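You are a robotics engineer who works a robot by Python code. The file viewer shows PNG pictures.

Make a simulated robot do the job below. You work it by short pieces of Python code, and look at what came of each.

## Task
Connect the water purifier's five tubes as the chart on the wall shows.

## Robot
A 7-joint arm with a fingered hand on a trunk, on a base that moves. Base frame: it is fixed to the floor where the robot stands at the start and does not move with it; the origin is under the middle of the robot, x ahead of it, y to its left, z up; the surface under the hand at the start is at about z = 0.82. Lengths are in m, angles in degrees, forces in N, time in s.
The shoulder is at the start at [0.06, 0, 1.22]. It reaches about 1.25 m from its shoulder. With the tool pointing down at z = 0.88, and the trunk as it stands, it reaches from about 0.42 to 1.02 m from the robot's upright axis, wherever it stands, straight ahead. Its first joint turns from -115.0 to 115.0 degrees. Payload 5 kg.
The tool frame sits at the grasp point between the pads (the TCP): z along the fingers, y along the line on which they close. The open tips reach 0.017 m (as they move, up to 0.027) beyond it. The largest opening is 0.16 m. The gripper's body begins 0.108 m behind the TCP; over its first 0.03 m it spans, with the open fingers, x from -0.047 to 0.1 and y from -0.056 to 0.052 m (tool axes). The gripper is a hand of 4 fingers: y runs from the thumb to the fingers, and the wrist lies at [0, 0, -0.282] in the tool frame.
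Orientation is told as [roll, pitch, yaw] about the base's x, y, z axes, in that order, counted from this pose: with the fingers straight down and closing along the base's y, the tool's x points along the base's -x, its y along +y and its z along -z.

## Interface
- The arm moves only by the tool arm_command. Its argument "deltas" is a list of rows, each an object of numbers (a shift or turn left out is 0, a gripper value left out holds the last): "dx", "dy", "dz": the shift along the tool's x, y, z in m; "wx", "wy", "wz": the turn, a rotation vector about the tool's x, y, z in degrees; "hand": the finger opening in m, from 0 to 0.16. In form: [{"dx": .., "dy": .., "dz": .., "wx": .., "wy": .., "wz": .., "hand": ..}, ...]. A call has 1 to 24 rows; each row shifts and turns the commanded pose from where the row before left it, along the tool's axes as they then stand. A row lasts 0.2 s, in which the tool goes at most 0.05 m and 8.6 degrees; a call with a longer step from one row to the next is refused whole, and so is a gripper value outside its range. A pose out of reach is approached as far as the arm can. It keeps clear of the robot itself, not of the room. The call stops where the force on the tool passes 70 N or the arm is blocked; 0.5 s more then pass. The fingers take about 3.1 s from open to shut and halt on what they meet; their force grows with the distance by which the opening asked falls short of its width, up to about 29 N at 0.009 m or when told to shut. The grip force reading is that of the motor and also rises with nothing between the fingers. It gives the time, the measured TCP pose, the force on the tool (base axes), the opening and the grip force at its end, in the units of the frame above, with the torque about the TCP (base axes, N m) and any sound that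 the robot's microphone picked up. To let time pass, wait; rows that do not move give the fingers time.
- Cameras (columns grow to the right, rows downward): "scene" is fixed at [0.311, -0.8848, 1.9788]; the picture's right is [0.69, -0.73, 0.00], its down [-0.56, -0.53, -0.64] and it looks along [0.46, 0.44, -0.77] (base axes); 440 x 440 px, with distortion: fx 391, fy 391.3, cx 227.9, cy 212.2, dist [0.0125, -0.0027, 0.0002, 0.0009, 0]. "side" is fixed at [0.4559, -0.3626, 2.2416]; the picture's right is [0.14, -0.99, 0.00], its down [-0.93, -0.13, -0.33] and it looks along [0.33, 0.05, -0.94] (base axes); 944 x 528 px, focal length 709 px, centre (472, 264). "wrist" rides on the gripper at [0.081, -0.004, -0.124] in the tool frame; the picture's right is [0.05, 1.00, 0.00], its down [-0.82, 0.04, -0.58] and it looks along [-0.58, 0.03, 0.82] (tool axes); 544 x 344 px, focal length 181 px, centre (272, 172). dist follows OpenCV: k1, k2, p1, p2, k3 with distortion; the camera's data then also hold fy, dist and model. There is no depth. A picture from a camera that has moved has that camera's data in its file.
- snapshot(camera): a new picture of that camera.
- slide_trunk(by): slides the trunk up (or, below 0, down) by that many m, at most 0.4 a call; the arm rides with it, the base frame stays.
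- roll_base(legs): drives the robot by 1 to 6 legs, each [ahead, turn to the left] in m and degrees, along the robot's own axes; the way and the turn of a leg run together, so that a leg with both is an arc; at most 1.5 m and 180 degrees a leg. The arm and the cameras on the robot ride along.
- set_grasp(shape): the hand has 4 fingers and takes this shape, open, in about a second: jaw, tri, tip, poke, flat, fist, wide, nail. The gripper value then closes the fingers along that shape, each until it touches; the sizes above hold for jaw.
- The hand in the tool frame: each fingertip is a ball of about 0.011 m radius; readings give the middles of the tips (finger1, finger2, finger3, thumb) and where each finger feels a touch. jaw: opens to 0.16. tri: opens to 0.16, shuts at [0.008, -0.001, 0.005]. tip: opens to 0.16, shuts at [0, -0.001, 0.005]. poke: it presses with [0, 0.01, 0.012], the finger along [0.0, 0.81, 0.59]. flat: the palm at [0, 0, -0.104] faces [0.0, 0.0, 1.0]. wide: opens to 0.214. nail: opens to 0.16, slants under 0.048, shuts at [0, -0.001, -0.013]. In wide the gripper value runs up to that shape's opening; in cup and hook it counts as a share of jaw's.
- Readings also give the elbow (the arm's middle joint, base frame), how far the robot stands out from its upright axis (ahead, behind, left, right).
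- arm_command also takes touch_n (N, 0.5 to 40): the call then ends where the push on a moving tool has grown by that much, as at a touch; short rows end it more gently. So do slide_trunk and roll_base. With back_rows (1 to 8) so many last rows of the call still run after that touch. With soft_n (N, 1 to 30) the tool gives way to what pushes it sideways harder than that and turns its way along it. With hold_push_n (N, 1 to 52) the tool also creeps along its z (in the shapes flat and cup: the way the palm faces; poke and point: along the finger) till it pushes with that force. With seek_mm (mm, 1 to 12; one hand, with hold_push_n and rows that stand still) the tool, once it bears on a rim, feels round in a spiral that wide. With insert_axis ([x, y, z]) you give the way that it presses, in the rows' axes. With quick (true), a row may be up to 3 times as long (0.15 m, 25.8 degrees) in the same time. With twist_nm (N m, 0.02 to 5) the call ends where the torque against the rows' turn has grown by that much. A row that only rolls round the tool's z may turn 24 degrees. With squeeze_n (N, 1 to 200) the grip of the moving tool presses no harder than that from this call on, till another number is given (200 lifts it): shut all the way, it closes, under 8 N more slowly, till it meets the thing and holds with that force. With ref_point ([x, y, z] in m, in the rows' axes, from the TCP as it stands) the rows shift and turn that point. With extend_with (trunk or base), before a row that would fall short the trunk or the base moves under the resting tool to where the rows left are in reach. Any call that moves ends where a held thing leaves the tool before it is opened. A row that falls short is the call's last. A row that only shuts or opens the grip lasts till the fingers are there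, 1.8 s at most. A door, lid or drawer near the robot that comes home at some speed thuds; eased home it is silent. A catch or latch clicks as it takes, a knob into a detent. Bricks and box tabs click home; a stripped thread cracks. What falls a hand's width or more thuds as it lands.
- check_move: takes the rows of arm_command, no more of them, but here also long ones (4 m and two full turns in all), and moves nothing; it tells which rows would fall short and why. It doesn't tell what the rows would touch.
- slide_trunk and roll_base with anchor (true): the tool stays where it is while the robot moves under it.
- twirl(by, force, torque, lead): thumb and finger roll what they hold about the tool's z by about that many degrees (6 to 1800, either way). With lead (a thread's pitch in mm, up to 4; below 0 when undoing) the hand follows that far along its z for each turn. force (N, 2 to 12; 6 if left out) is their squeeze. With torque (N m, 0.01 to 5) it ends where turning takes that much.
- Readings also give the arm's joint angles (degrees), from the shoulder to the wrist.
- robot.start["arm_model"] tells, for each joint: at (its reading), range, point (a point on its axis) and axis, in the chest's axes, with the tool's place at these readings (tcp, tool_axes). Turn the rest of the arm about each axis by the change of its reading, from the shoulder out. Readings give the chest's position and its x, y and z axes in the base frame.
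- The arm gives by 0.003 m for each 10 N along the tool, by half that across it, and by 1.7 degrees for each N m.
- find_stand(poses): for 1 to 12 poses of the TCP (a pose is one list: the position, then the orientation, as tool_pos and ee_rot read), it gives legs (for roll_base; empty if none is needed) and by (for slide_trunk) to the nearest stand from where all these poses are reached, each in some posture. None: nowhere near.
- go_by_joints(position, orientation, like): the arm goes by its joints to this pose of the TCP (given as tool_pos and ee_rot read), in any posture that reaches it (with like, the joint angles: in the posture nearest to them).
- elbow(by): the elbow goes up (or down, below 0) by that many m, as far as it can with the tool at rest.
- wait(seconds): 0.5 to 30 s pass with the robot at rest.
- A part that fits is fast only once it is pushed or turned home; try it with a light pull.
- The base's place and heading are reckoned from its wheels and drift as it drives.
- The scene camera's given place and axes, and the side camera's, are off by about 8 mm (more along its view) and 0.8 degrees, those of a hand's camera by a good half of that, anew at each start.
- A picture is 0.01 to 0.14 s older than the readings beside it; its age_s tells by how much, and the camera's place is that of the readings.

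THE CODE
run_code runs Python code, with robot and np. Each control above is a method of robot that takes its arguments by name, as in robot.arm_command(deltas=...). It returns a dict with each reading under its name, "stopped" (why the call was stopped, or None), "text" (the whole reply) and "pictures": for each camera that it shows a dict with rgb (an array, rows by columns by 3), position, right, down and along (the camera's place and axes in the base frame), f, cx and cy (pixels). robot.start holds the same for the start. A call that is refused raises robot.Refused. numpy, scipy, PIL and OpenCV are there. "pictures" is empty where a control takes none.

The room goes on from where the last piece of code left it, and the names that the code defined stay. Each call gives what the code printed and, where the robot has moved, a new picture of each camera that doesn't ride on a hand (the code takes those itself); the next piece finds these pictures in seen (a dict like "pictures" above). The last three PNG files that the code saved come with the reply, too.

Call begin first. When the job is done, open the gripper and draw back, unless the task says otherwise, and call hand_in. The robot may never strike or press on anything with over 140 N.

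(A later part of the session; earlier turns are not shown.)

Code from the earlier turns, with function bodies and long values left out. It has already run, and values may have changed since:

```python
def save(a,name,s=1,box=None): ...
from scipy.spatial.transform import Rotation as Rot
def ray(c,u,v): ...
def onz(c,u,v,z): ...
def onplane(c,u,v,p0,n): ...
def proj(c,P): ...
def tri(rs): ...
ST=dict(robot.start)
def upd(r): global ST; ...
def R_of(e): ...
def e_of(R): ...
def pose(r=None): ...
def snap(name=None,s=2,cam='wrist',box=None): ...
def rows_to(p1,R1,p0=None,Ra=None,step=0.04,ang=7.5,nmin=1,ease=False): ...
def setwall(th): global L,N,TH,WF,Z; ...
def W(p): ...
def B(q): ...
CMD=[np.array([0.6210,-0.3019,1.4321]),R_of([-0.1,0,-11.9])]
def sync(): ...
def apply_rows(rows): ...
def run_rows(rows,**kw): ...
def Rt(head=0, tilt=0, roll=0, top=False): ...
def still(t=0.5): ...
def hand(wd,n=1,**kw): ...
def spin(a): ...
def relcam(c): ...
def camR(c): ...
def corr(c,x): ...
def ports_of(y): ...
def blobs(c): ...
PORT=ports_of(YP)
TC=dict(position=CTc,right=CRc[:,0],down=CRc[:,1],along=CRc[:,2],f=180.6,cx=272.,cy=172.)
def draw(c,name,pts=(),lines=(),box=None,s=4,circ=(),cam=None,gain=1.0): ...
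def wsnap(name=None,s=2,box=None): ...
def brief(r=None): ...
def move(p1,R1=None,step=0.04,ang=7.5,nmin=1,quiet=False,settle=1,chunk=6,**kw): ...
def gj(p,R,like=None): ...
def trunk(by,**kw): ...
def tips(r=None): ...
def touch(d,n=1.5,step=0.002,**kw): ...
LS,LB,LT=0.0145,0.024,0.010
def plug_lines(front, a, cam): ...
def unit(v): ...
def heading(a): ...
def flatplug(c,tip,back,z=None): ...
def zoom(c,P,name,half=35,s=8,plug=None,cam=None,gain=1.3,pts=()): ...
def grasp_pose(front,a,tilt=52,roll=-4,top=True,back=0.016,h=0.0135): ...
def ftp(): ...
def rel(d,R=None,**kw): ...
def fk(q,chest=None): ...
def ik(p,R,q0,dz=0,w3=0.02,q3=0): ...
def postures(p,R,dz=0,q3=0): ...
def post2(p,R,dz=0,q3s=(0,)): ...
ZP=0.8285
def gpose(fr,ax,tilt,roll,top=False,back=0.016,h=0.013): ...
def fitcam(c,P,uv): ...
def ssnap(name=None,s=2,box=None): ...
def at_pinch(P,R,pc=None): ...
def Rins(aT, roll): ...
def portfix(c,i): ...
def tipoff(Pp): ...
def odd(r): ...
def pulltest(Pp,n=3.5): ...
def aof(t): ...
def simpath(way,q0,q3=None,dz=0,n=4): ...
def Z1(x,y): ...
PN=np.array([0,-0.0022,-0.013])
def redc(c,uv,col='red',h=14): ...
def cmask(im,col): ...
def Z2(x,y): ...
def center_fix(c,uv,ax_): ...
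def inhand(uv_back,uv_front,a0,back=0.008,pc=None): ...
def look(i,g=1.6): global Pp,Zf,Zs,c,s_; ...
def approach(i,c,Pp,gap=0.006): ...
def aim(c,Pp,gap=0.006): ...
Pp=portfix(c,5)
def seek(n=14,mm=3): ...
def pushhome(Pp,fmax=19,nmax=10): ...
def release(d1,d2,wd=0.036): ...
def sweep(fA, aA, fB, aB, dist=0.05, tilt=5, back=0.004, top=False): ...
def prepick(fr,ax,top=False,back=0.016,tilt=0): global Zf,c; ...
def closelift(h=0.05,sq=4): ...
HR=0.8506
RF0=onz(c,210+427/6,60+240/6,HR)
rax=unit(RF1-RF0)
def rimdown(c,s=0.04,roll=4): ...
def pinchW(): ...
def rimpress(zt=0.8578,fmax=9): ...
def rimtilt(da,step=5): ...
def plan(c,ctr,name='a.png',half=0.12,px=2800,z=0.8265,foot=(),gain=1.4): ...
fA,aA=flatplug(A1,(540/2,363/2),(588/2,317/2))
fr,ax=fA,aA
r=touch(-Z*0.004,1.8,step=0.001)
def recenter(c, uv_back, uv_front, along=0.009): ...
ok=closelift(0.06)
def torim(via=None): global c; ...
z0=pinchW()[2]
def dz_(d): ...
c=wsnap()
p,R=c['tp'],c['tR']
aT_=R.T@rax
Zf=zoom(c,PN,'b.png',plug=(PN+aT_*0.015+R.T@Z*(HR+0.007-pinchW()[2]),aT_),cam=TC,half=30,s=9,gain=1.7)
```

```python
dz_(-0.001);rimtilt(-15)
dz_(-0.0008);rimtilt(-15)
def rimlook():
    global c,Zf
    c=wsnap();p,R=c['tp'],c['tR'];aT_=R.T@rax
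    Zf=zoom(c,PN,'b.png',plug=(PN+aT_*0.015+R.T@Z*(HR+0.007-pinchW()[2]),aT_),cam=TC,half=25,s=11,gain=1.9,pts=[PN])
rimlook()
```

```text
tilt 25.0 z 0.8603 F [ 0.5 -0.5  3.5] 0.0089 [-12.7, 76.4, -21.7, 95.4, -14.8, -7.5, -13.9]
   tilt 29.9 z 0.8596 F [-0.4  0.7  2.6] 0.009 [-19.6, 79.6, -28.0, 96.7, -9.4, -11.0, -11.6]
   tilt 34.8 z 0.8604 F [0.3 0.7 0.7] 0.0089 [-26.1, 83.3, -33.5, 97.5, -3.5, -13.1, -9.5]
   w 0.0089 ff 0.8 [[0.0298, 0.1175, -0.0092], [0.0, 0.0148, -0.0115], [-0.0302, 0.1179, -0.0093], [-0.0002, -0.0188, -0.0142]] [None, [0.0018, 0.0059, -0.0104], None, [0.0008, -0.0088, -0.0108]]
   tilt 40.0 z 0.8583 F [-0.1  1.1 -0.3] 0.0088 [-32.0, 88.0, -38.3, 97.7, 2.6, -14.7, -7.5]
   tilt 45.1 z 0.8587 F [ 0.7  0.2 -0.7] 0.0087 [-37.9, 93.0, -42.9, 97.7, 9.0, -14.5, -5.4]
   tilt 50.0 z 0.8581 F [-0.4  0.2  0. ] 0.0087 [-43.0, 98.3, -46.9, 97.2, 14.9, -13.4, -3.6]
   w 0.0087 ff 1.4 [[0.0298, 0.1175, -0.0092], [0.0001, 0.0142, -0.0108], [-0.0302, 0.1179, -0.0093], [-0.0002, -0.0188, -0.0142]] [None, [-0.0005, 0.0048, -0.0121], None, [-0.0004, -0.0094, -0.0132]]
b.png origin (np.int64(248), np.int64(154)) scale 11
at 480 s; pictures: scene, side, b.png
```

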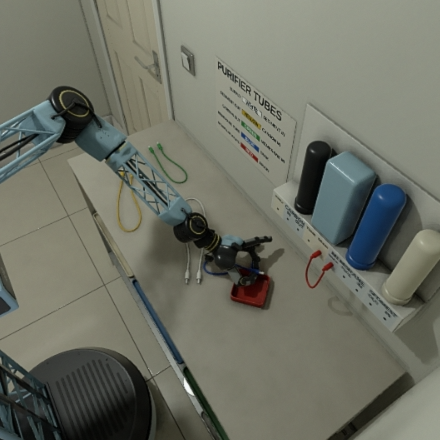

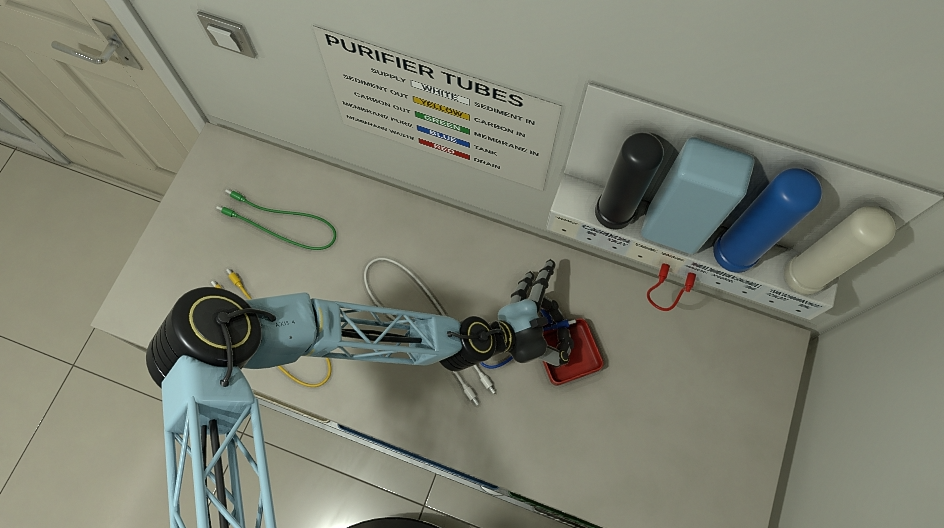

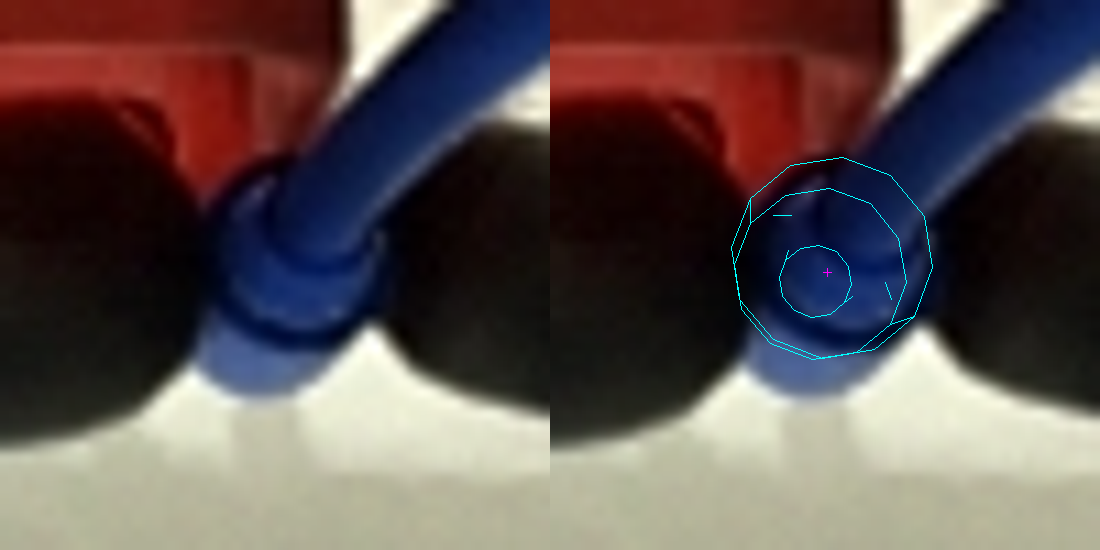

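```python
run_rows([{}],squeeze_n=4.5)
frT,aT=inhand(Zf(303,250),Zf(268,315),aof(42),back=0.009);tipT=frT+aT*LS
rel([0,0,0.04],step=0.02,quiet=True);sync()
R=Rins(aT,-65)
Rm=CMD[1]@Rot.from_rotvec(Rot.from_matrix(CMD[1].T@R).as_rotvec()*0.3).as_matrix()
move(at_pinch(B([0.92,-0.27,1.05]),Rm),Rm,step=0.03)
move(PORT[3]-N*0.07+L*0.02-R@tipT,R,step=0.03);ftp()
move(PORT[3]-N*0.018-R@tipT,R,step=0.02,settle=3);ftp()
look(3,1.8)
```

```text
front [-0.0116 -0.0024 -0.0035] axis [-0.7608 -0.0647  0.6457] t=40.3
t 483.4 W [ 0.9264 -0.2754  1.0422] F [-0.1 -0.3 -1.5] T [ 0.04 -0.02  0.  ] w 0.0085 ff 5.0 q [-53.1, 85.0, -55.7, 111.3, -0.4, -7.9, -17.3] elb [0.55 0.2  1.46] stop None
   err [-0.0017  0.0012  0.0002] 0.25
t 487.9 W [ 0.9501 -0.3777  1.0403] F [ 0.3 -0.1 -0.9] T [-0.   -0.04  0.  ] w 0.0089 ff 4.3 q [-51.3, 102.7, -63.2, 109.1, 15.5, -17.7, -76.0] elb [0.55 0.18 1.31] stop None
   err [-0.0003 -0.      0.0006] 0.15
   w 0.0089 ff 4.3 [[0.0297, 0.1043, 0.0004], [0.0007, 0.0146, -0.0118], [-0.0304, 0.1032, -0.0002], [-0.0002, -0.0188, -0.0142]] [None, [-0.0001, 0.0062, -0.0119], None, [-0.0013, -0.0086, -0.0129]]
t 489.4 W [ 1.0024 -0.3976  1.0402] F [-0.   0.5 -1.3] T [-0.02 -0.02  0.  ] w 0.009 ff 4.8 q [-46.1, 102.9, -65.6, 101.4, 13.7, -14.6, -76.4] elb [0.58 0.15 1.32] stop None
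   err [0.0001 0.0001 0.0005] 0.13
   w 0.009 ff 4.8 [[0.0297, 0.1043, 0.0004], [0.0007, 0.0146, -0.0118], [-0.0304, 0.1032, -0.0002], [-0.0002, -0.0188, -0.0142]] [None, [0.0009, 0.0057, -0.0116], None, [-0.001, -0.0089, -0.0128]]
ports [(1, [-0.6, -1.4]), (2, [-0.5, -1.4]), (6, [-0.2, -1.4]), (7, [-0.2, -1.4]), (8, [-0.2, -1.4])]
tip-port [-17.1   0.5   1. ]
a.png origin (np.int64(248), np.int64(154)) scale 11
c.png origin (np.int64(612), np.int64(240)) scale 9
at 491 s; pictures: scene, side, b.png, a.png, c.png
```

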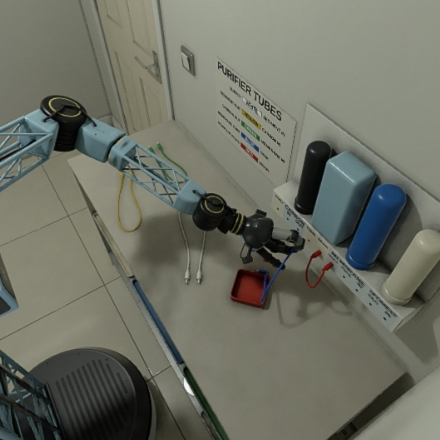

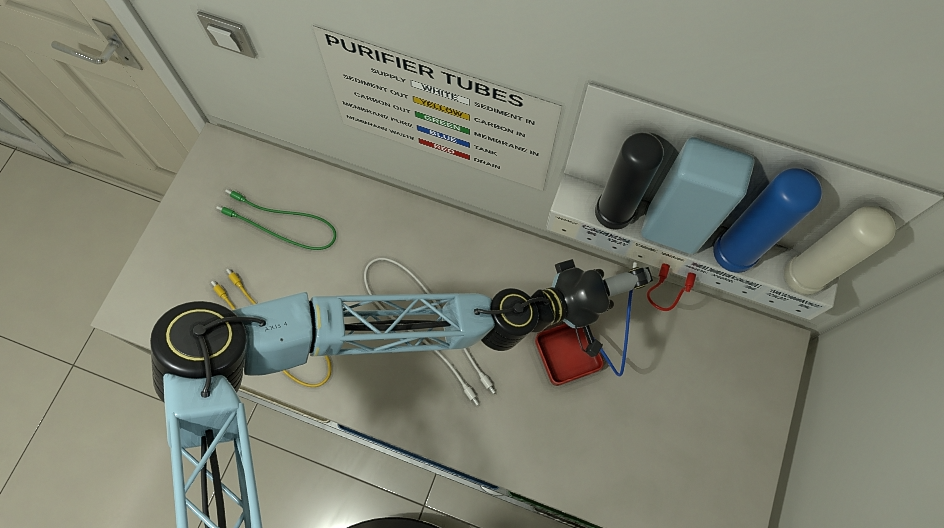

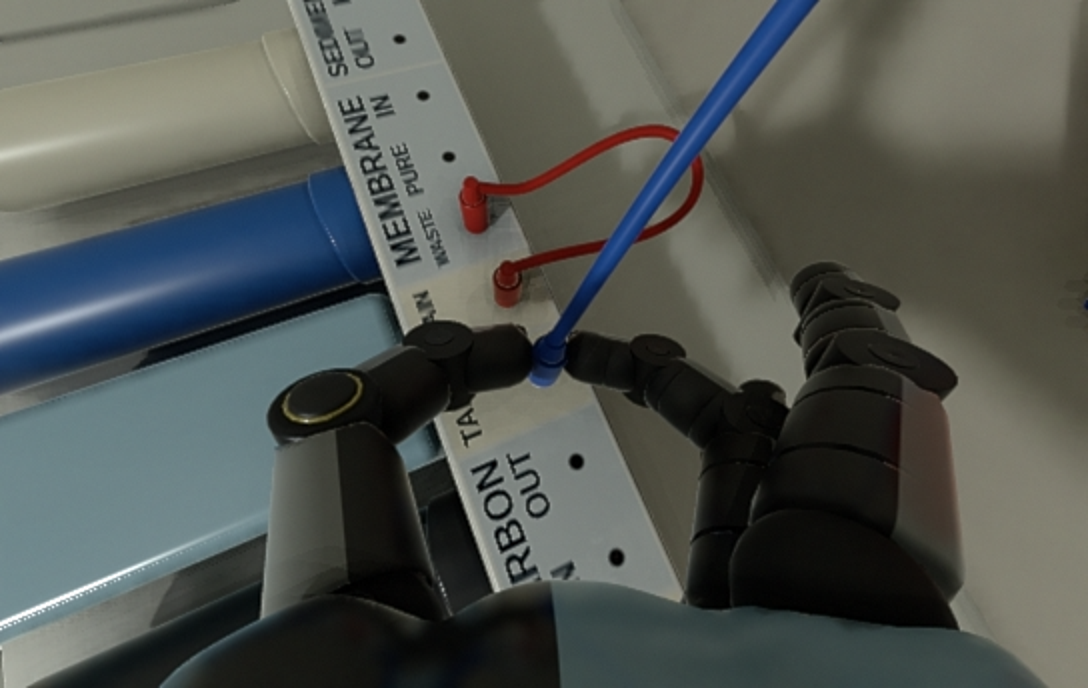

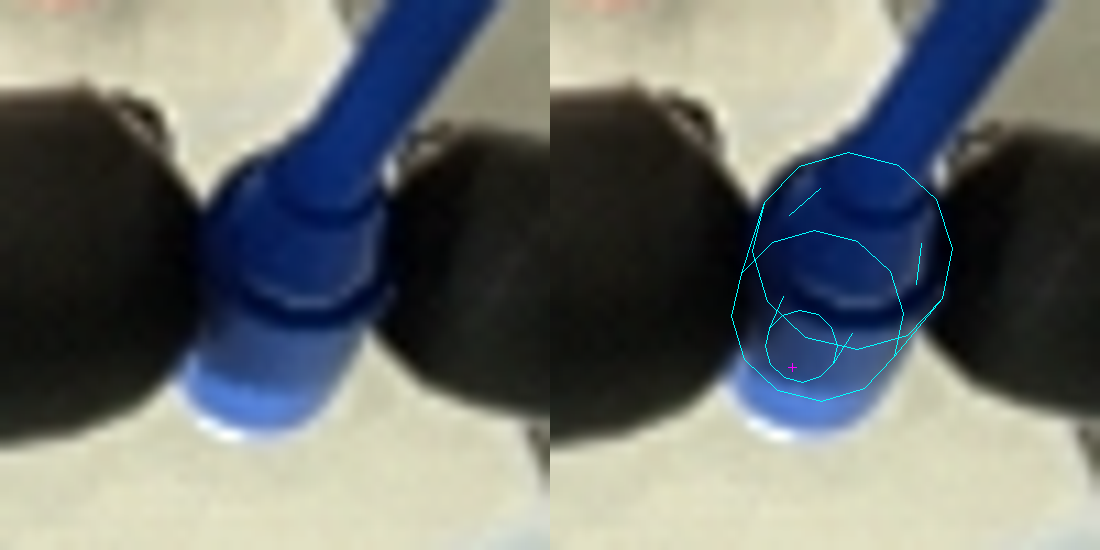

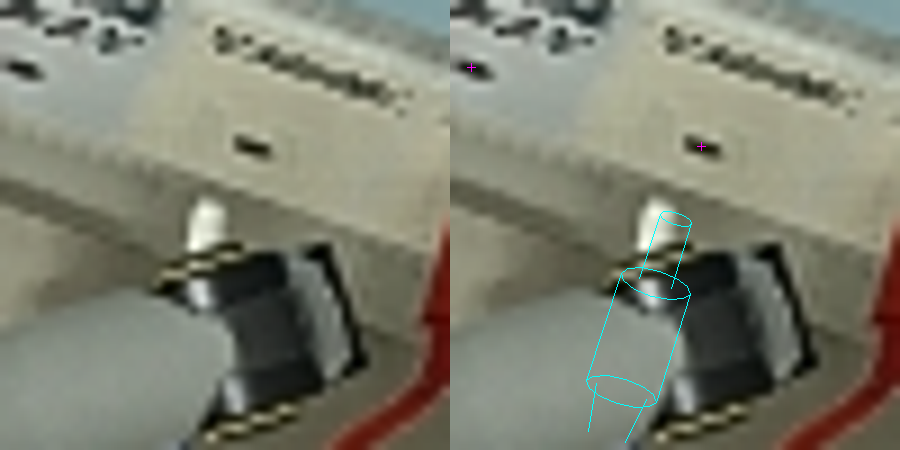

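```python
run_rows([{}],squeeze_n=12)
frT,aT=inhand(Zf(303,231),Zf(262,354),aT,back=0.0075);tipT=frT+aT*LS
aim(c,Pp,gap=0.008);ftp()
look(3,1.8)
```

```text
front [-0.0145 -0.0027 -0.0051] axis [-0.8732 -0.0799  0.4808] t=28.8
before [-9.5  1.1  1.2]
   w 0.0087 ff 12.2 [[0.0309, 0.0951, 0.0048], [-0.0005, 0.0132, -0.0121], [-0.0295, 0.0945, 0.0053], [0.0005, -0.0193, -0.0133]] [None, [0.0002, 0.0042, -0.0137], None, [-0.0006, -0.0091, -0.0127]]
ports [(2, [0.4, -1.9]), (6, [0.9, -1.5]), (7, [1.2, -1.4]), (8, [1.3, -1.4]), (9, [1.5, -1.3])]
tip-port [-8.7  0.2  0.2]
a.png origin (np.int64(248), np.int64(154)) scale 11
c.png origin (np.int64(613), np.int64(236)) scale 9
at 498 s; pictures: scene, side, b.png, a.png, c.png
```

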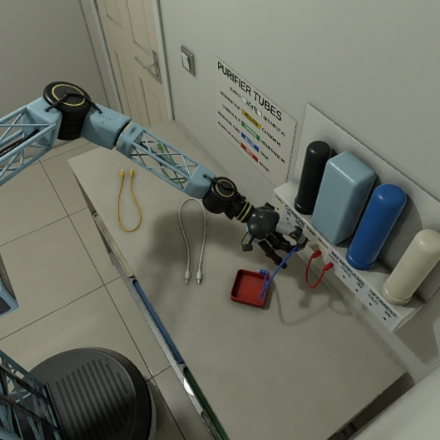

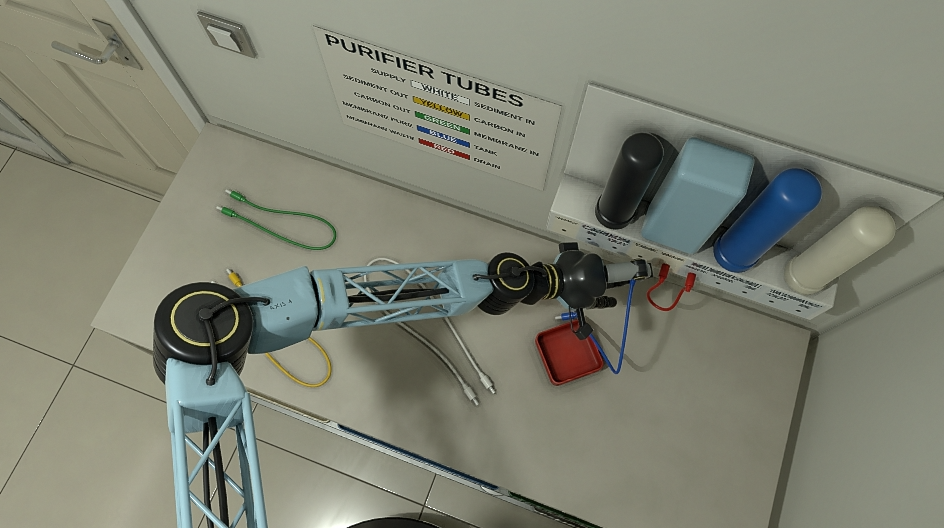

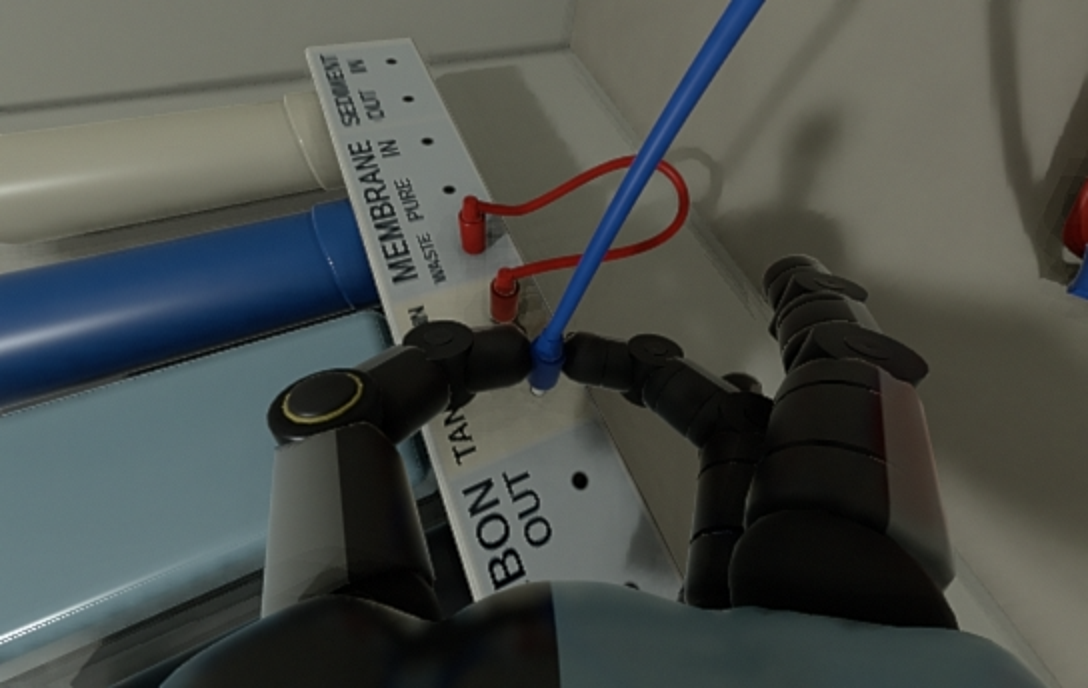

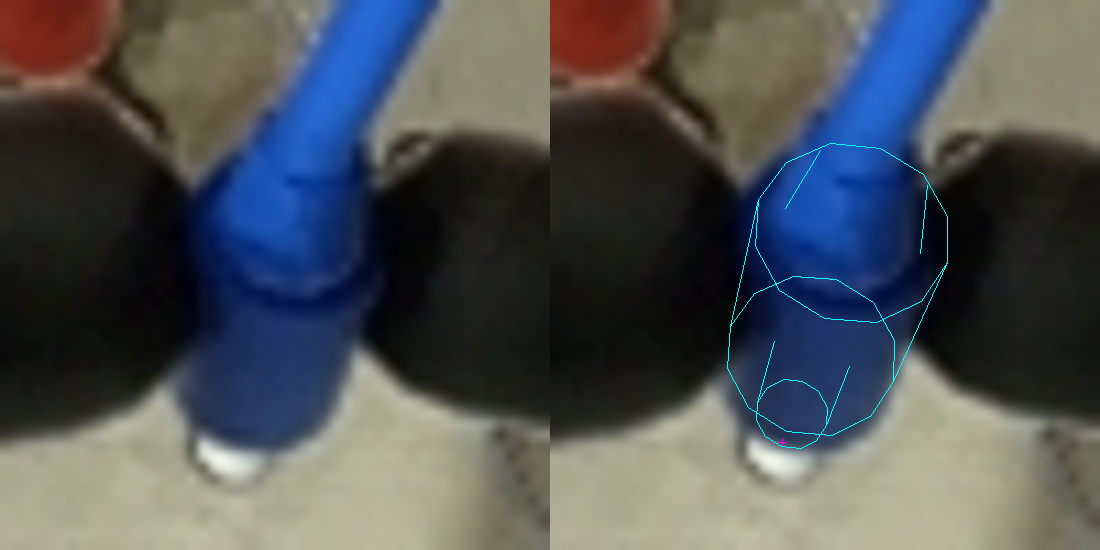

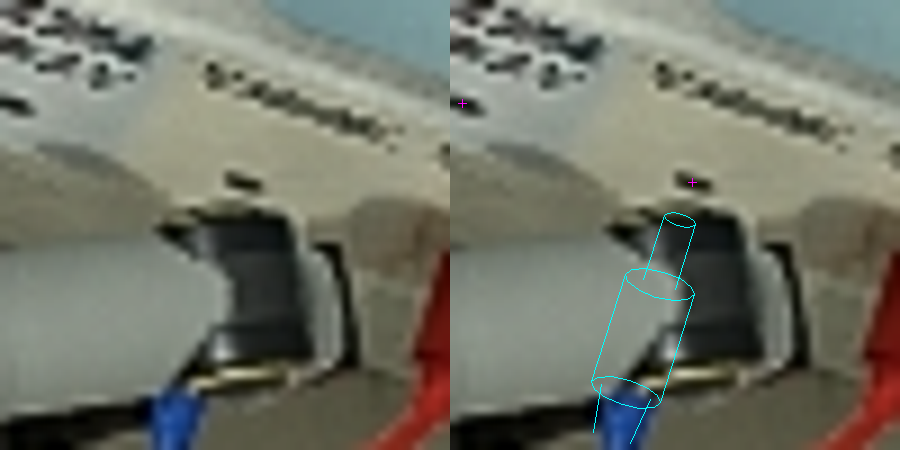

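```python
frT,aT=inhand(Zf(290,212),Zf(256,375),aT,back=0.0075);tipT=frT+aT*LS
tp=c['tp']+c['tR']@tipT;d=Pp-tp;print(W(d))
v=CMD[1].T@(d-N*0.003)/2
run_rows([dict(dx=v[0],dy=v[1],dz=v[2])]*2+[{}],squeeze_n=27)
r=touch(N*0.008,3,step=0.001);brief();print(tipoff(Pp));ftp()
c2=wsnap();zoom(c2,c2['tp']+c2['tR']@PN,'a.png',plug=(c2['tp']+c2['tR']@frT,c2['tR']@aT),pts=[Pp],half=25,s=11,gain=1.8)
```

```text
front [-0.0153 -0.0031 -0.0068] axis [-0.9332 -0.0585  0.3545] t=20.8
[ 0.009  -0.0036 -0.002 ]
t 506.1 W [ 1.0187 -0.402   1.0358] F [-0.7  0.3  0.1] T [ 0.03 -0.04 -0.03] w 0.0084 ff 27.4 q [-42.4, 98.6, -64.7, 93.0, 10.0, 2.4, -78.4] elb [0.61 0.13 1.35] stop stopped in row 8: the force on the tool changed by as much as was asked; the commanded pose now lies on the row's line, as far along as the tool got
[ 1.6 -0.3  0.4]
   w 0.0084 ff 27.4 [[0.03, 0.0957, 0.0036], [-0.0005, 0.0132, -0.0121], [-0.0304, 0.0946, 0.004], [0.0007, -0.0184, -0.0151]] [None, [-0.0006, 0.0064, -0.0127], None, [0.0, -0.009, -0.0136]]
a.png origin (np.int64(248), np.int64(154)) scale 11
at 506 s; pictures: scene, side, a.png
```

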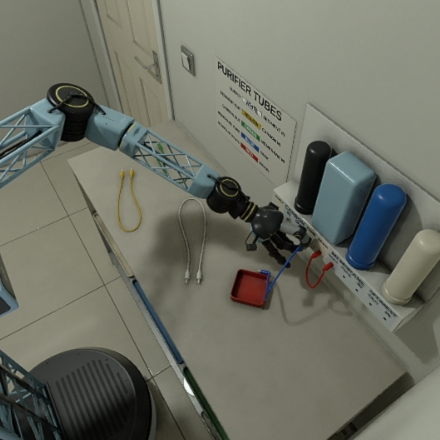

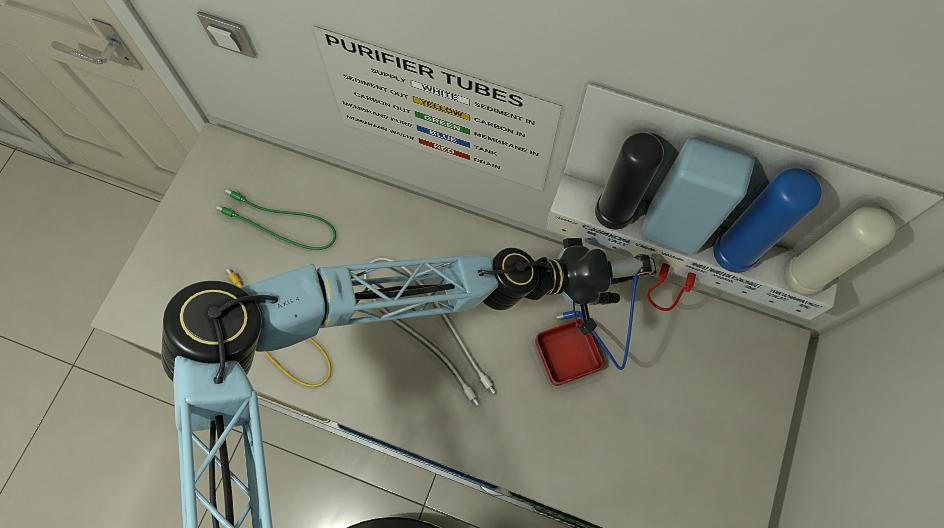

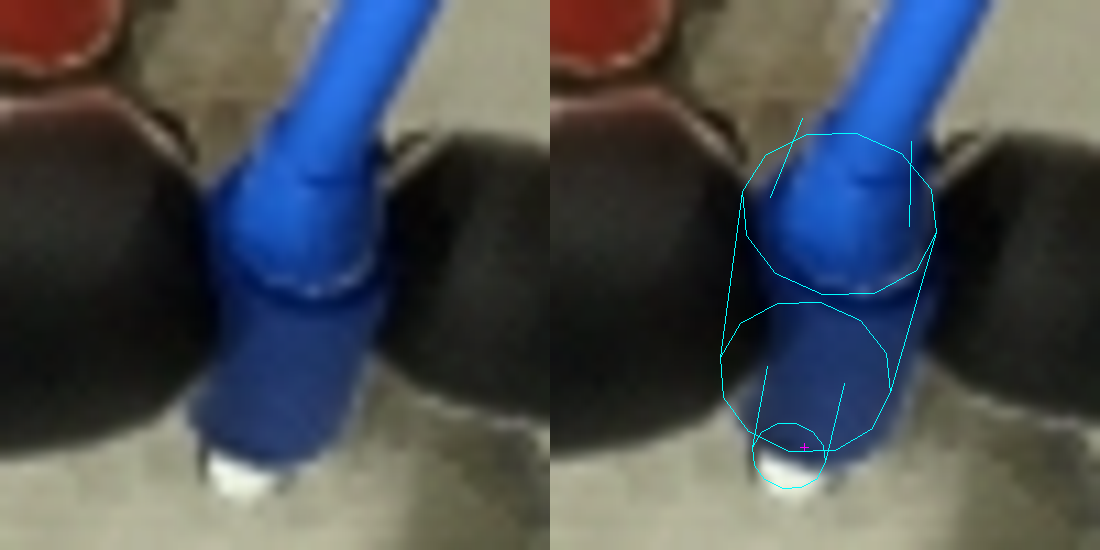

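```python
def nudge(d,n=1,settle=1):
    v=CMD[1].T@np.array(d)/n;return run_rows([dict(dx=v[0],dy=v[1],dz=v[2])]*n+[{}]*settle)
def chk(name='a.png'):
    global c2,Zf
    c2=wsnap();Zf=zoom(c2,c2['tp']+c2['tR']@PN,name,plug=(c2['tp']+c2['tR']@frT,c2['tR']@aT),pts=[Pp],half=25,s=11,gain=1.8)
nudge(-L*0.0013-Z*0.0005-N*0.0005)
r=touch(N*0.005,3,step=0.001);brief();print(tipoff(Pp));ftp()
chk()
```

```text
t 508.8 W [ 1.0217 -0.4027  1.0373] F [-0.9  0.2 -0.4] T [-0.02 -0.02  0.02] w 0.0083 ff 26.7 q [-42.2, 98.6, -64.8, 92.5, 9.8, 2.6, -78.4] elb [0.61 0.13 1.35] stop stopped in row 5: the force on the tool changed by as much as was asked; the commanded pose now lies on the row's line, as far along as the tool got
[ 4.6 -1.   1.9]
   w 0.0083 ff 26.7 [[0.03, 0.0957, 0.0036], [-0.0005, 0.0132, -0.0121], [-0.0302, 0.0935, 0.0039], [0.0007, -0.0184, -0.0151]] [None, [0.0, 0.0056, -0.0127], None, [0.0004, -0.0083, -0.0135]]
a.png origin (np.int64(248), np.int64(154)) scale 11
at 509 s; pictures: scene, side, a.png
```

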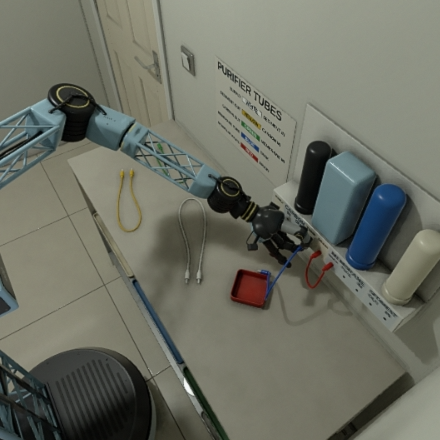

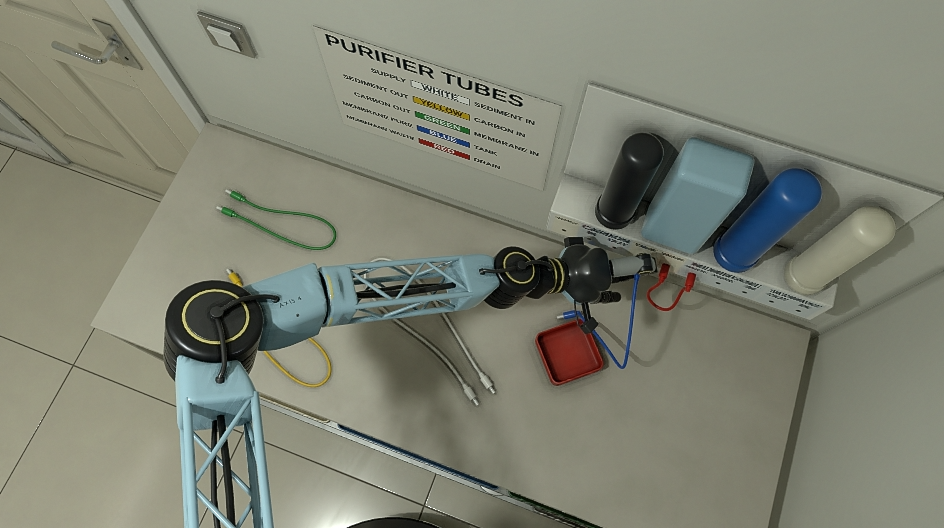

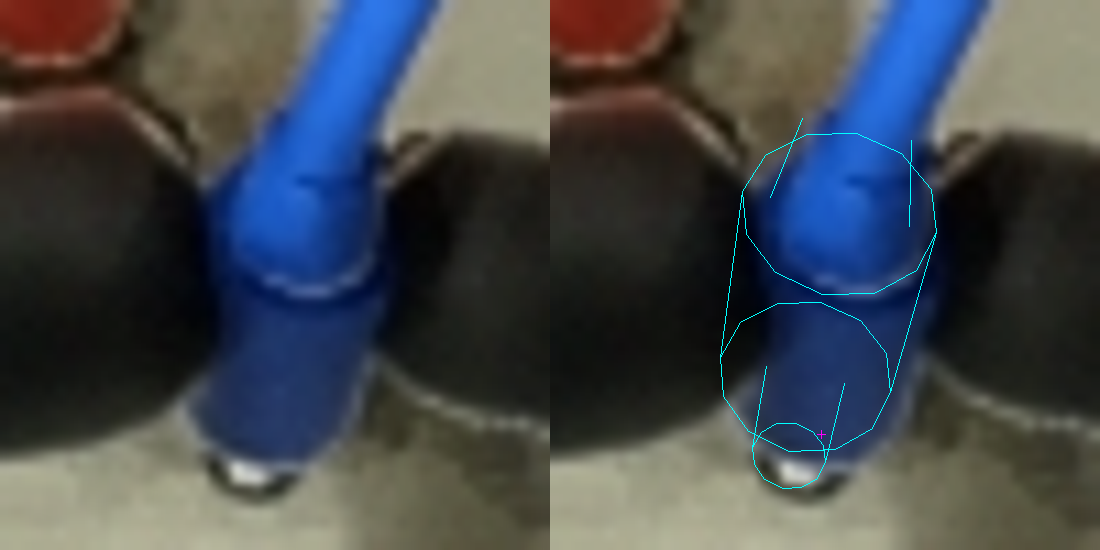

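```python
gT=frT-aT*0.0165
p,R=pose();d=Pp-(c2['tp']+c2['tR']@gT);d-=N*(d@N);print(W(d))
nudge(d*0.85+N*0.002,n=4);brief()
aT=pose()[1].T@N;frT=gT+aT*0.0165;tipT=frT+aT*LS;print(tipoff(Pp))
ok=pushhome(Pp)
if ok: pulltest(Pp)
chk()
```

```text
[ 0.      0.0047 -0.0009]
t 510.1 W [ 1.0223 -0.4003  1.0373] F [-3.9 -3.4  0.9] T [ 0.02 -0.09 -0.03] w 0.0083 ff 26.3 q [-42.3, 98.7, -64.8, 92.3, 9.9, 3.1, -78.2] elb [0.61 0.13 1.35] stop None
[ 5.6 -3.   0.4]
   push F [-5.5 -3.4  1. ] [ 6.3 -2.1 -1.2] w 0.0084 27.3 []
   push F [-5.4 -3.7  1.7] [ 9.3 -3.4  0.8] w 0.0083 26.9 []
   push F [-8.2 -3.1  2.6] [ 9.6 -3.6  0.7] w 0.0083 26.9 []
   push F [-13.2  -1.6   2.4] [10.5 -3.8 -0.3] w 0.0088 27.5 []
   push F [-16.8  -1.2   1.6] [11.  -4.1 -0.1] w 0.009 26.8 []
   push F [-20.7  -0.5   1.5] [11.1 -4.4  0.3] w 0.0091 27.0 []
   w 0.0091 ff 27.0 [[0.03, 0.0957, 0.0036], [-0.0006, 0.0134, -0.013], [-0.0302, 0.0935, 0.0039], [0.0007, -0.0184, -0.0151]] [None, [0.0004, 0.0062, -0.0147], None, [0.0001, -0.0092, -0.0141]]
a.png origin (np.int64(248), np.int64(154)) scale 11
at 515 s; pictures: scene, side, a.png
```

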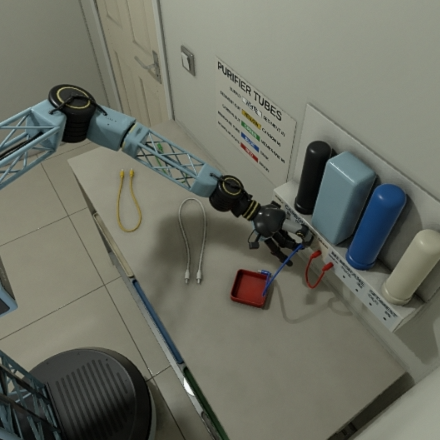

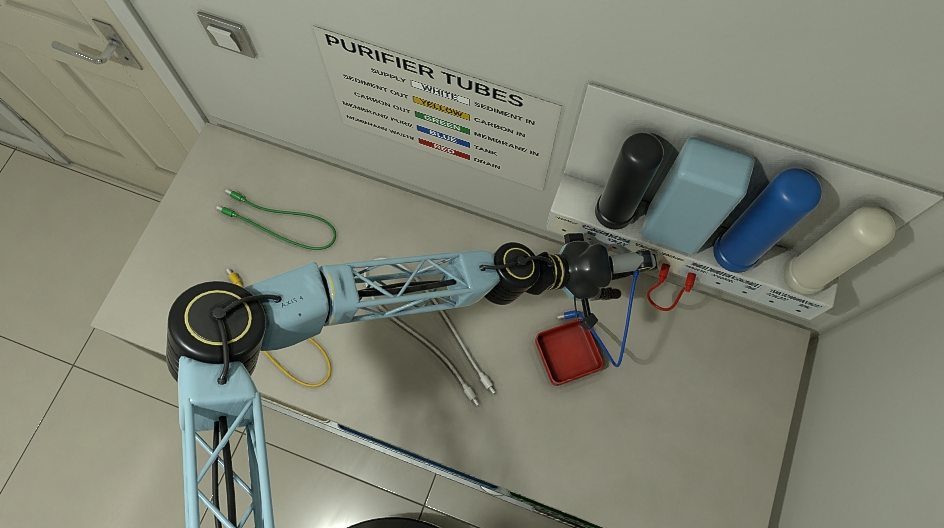

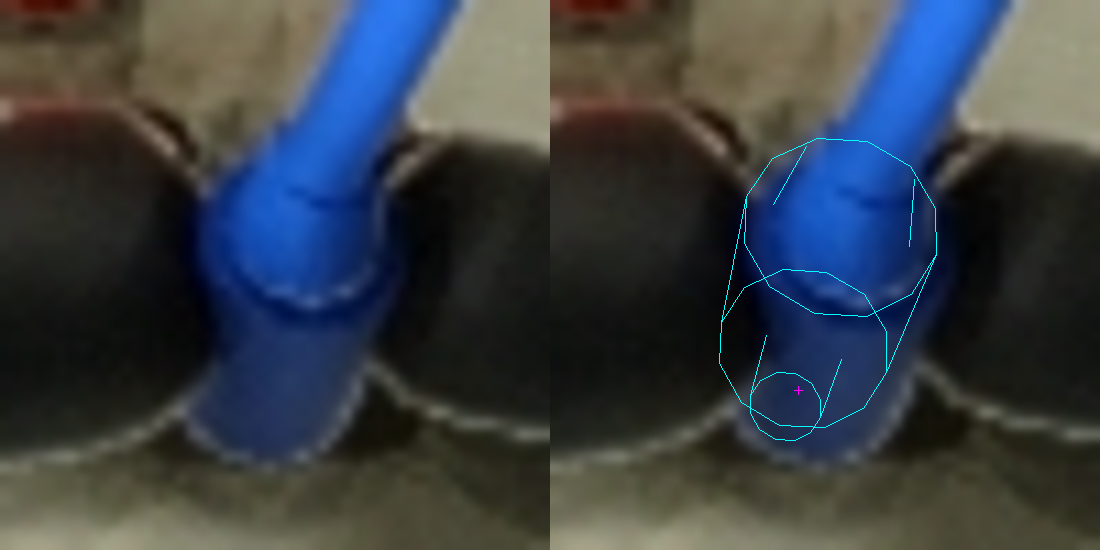

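```python
r=still();brief();print(r.get('mean force'))
s_=ssnap();save(s_['rgb'],'c.png',7,(540,215,700,325))
nudge(-N*0.005,n=2,settle=2);brief();print(tipoff(Pp));chk()
```

```text
t 515.2 W [ 1.0278 -0.4018  1.0372] F [-18.9  -1.    2.3] T [ 0.06 -0.15  0.15] w 0.0091 ff 27.0 q [-41.7, 98.8, -65.1, 91.1, 9.6, 3.8, -78.1] elb [0.61 0.12 1.35] stop None
[-19.05, 2.93, 2.27]
t 516.1 W [ 1.0271 -0.4006  1.0377] F [-9.1 -1.   1.1] T [ 0.04 -0.1  -0.03] w 0.0089 ff 27.3 q [-41.9, 98.7, -65.0, 91.4, 9.5, 3.6, -78.0] elb [0.61 0.12 1.35] stop None
[10.5 -3.2  0.7]
a.png origin (np.int64(248), np.int64(154)) scale 11
at 516 s; pictures: scene, side, c.png, a.png
```

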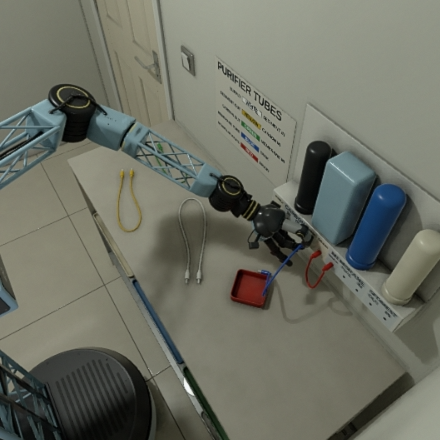

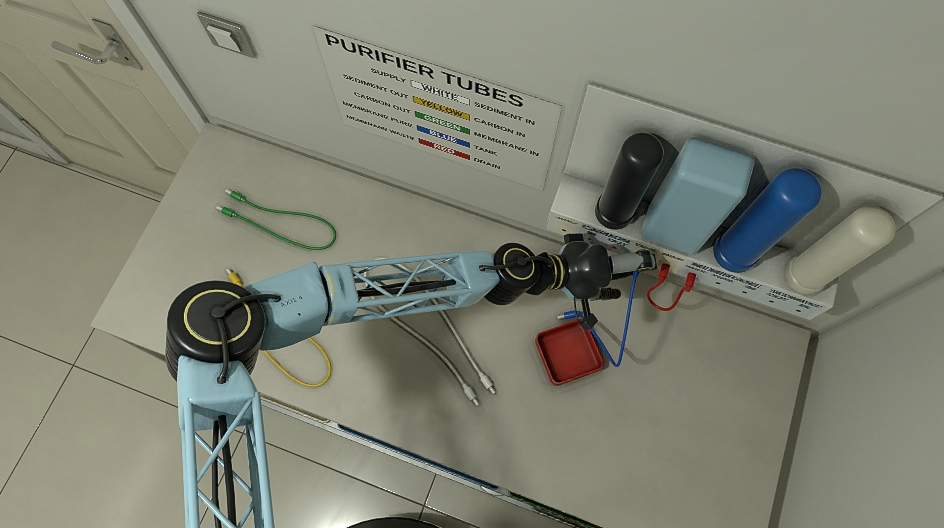

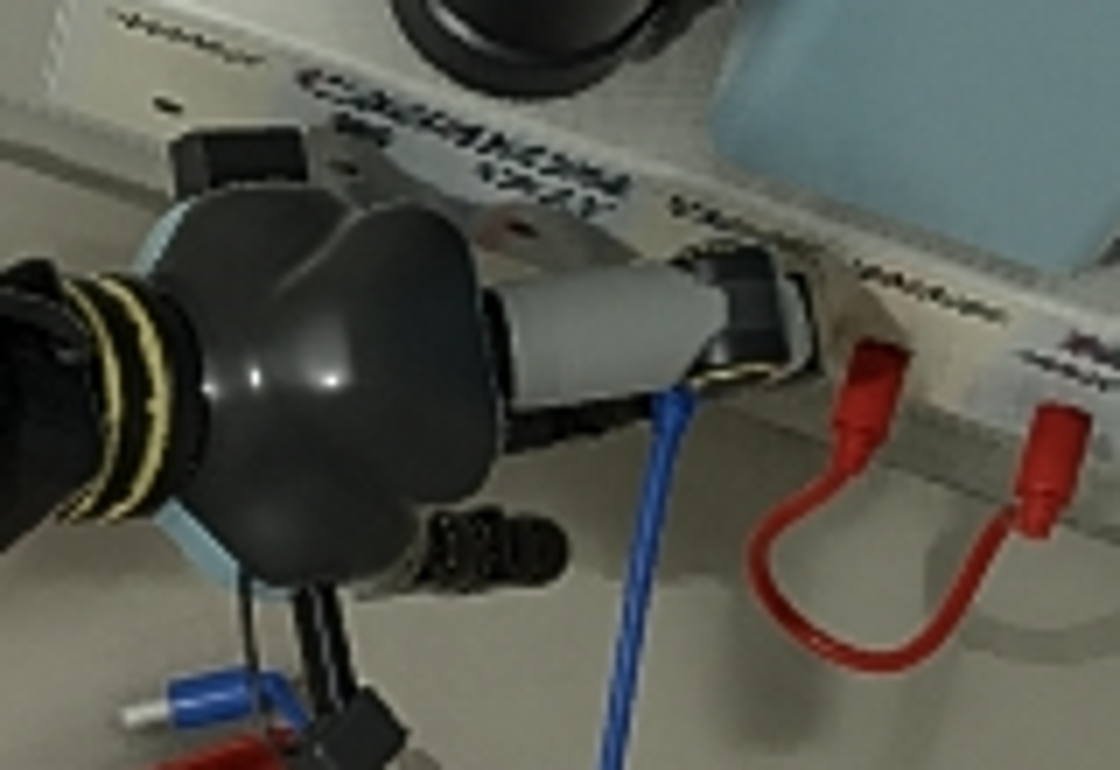

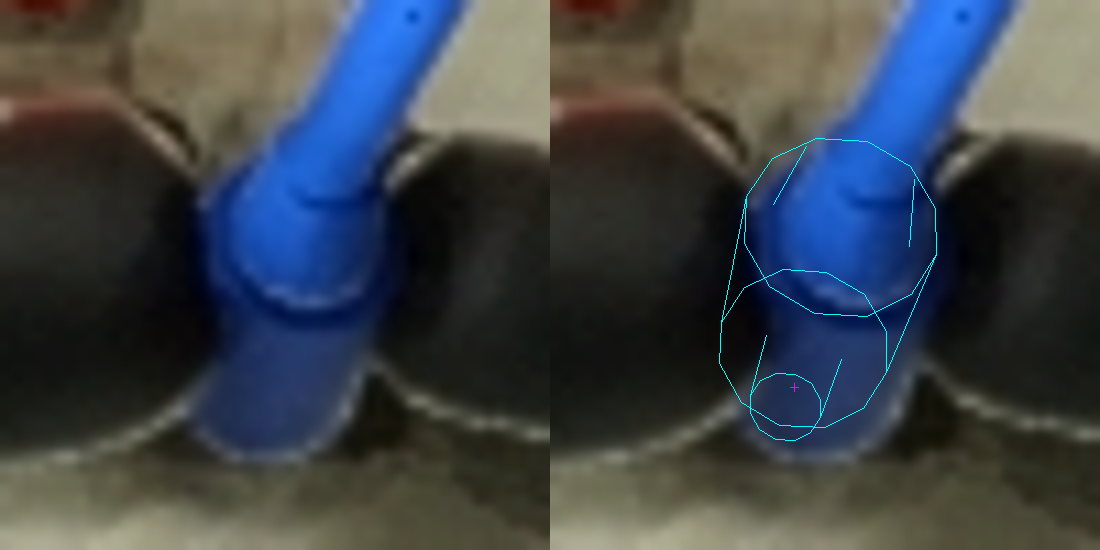

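```python
import inspect
print(aT, frT, tipT, gT, Pp, PN)
print(brief())
look(3)
```

```text
[-0.8706 -0.0737  0.4865] [-0.0142 -0.0034 -0.0046] [-0.0269 -0.0044  0.0024] [ 0.0001 -0.0022 -0.0126] [ 0.941  -0.5921  1.044 ] [ 0.     -0.0022 -0.013 ]
t 516.1 W [ 1.0271 -0.4006  1.0377] F [-9.1 -1.   1.1] T [ 0.04 -0.1  -0.03] w 0.0089 ff 27.3 q [-41.9, 98.7, -65.0, 91.4, 9.5, 3.6, -78.0] elb [0.61 0.12 1.35] stop None
None
ports [(2, [2.4, -1.8]), (6, [3.7, -1.3]), (7, [4.2, -1.2]), (8, [4.6, -1.1]), (9, [5.1, -1.0])]
tip-port [11.3 -4.3 -1.4]
a.png origin (np.int64(248), np.int64(154)) scale 11
c.png origin (np.int64(617), np.int64(227)) scale 9
at 516 s; pictures: b.png, a.png, c.png
```

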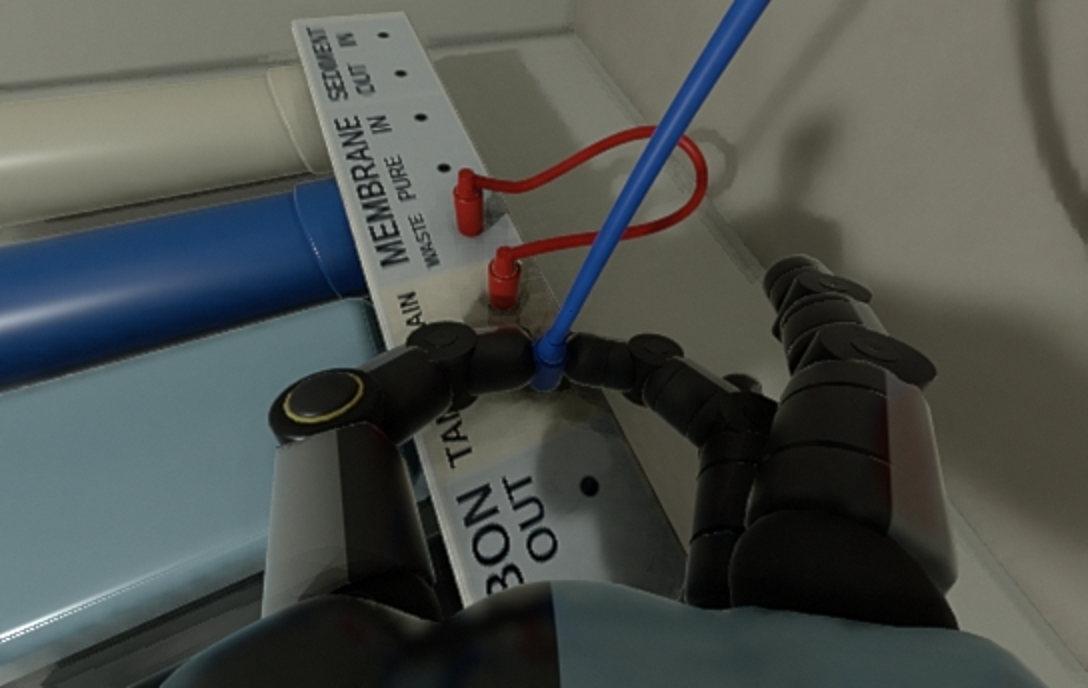

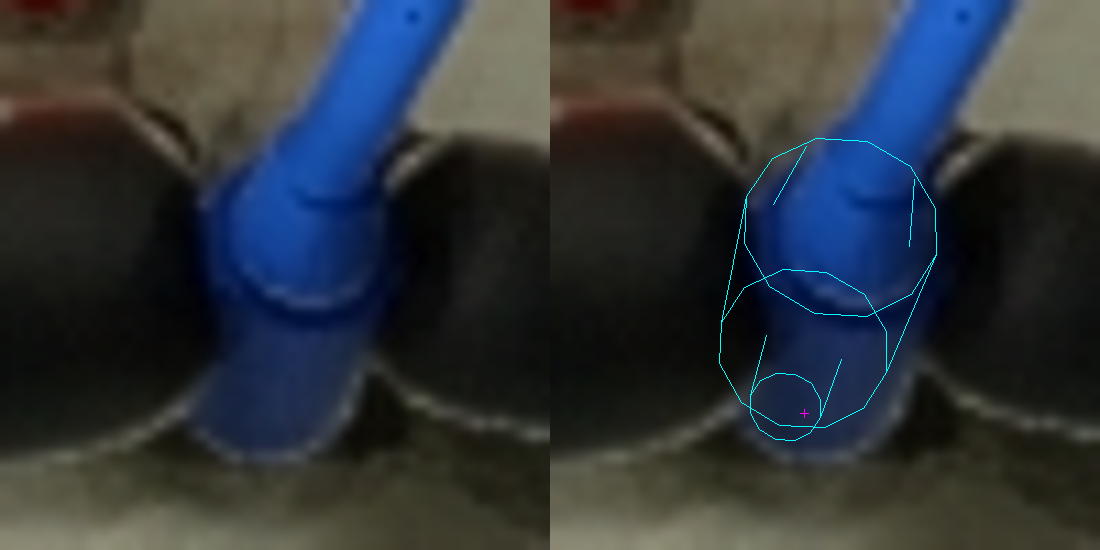

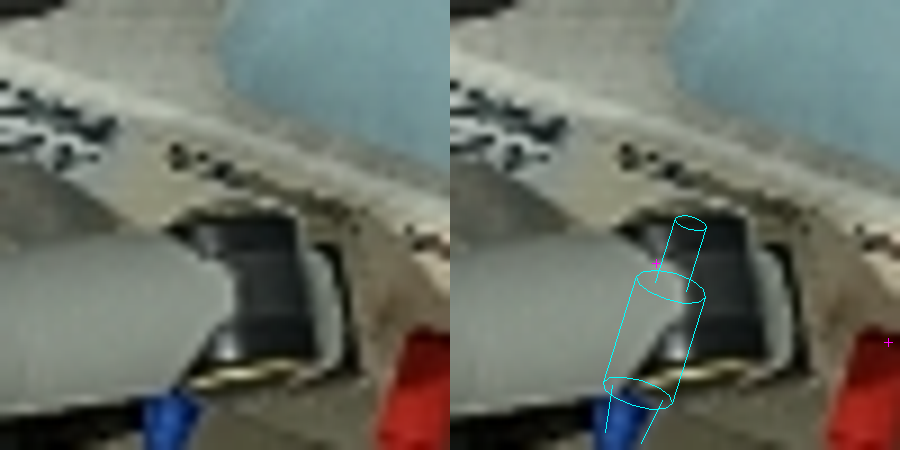

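```python
Zf=zoom(c,c['tp']+c['tR']@PN,'a.png',plug=(Pp,N),pts=[Pp],half=25,s=11,gain=1.9)
P4=PORT[4]+(Pp-PORT[3])
zoom(c,P4-N*0.012,'b.png',plug=(P4,N),pts=[P4],half=25,s=11,gain=1.9)
print(W(c['tp']+c['tR']@PN-Pp)*1000, ST.get('touch'))
print(W(c['tR']).round(2) if False else (WF.T@c['tR']).round(3))
```

```text
a.png origin (np.int64(248), np.int64(154)) scale 11
b.png origin (np.int64(227), np.int64(117)) scale 11
[-19.779   -3.9603  -1.2128] [None, [0.0001, 0.0059, -0.0129], None, [0.0001, -0.0096, -0.014]]
[[-0.87  -0.074  0.488]
 [-0.469  0.432 -0.77 ]
 [-0.154 -0.899 -0.411]]
at 516 s; pictures: a.png, b.png
```

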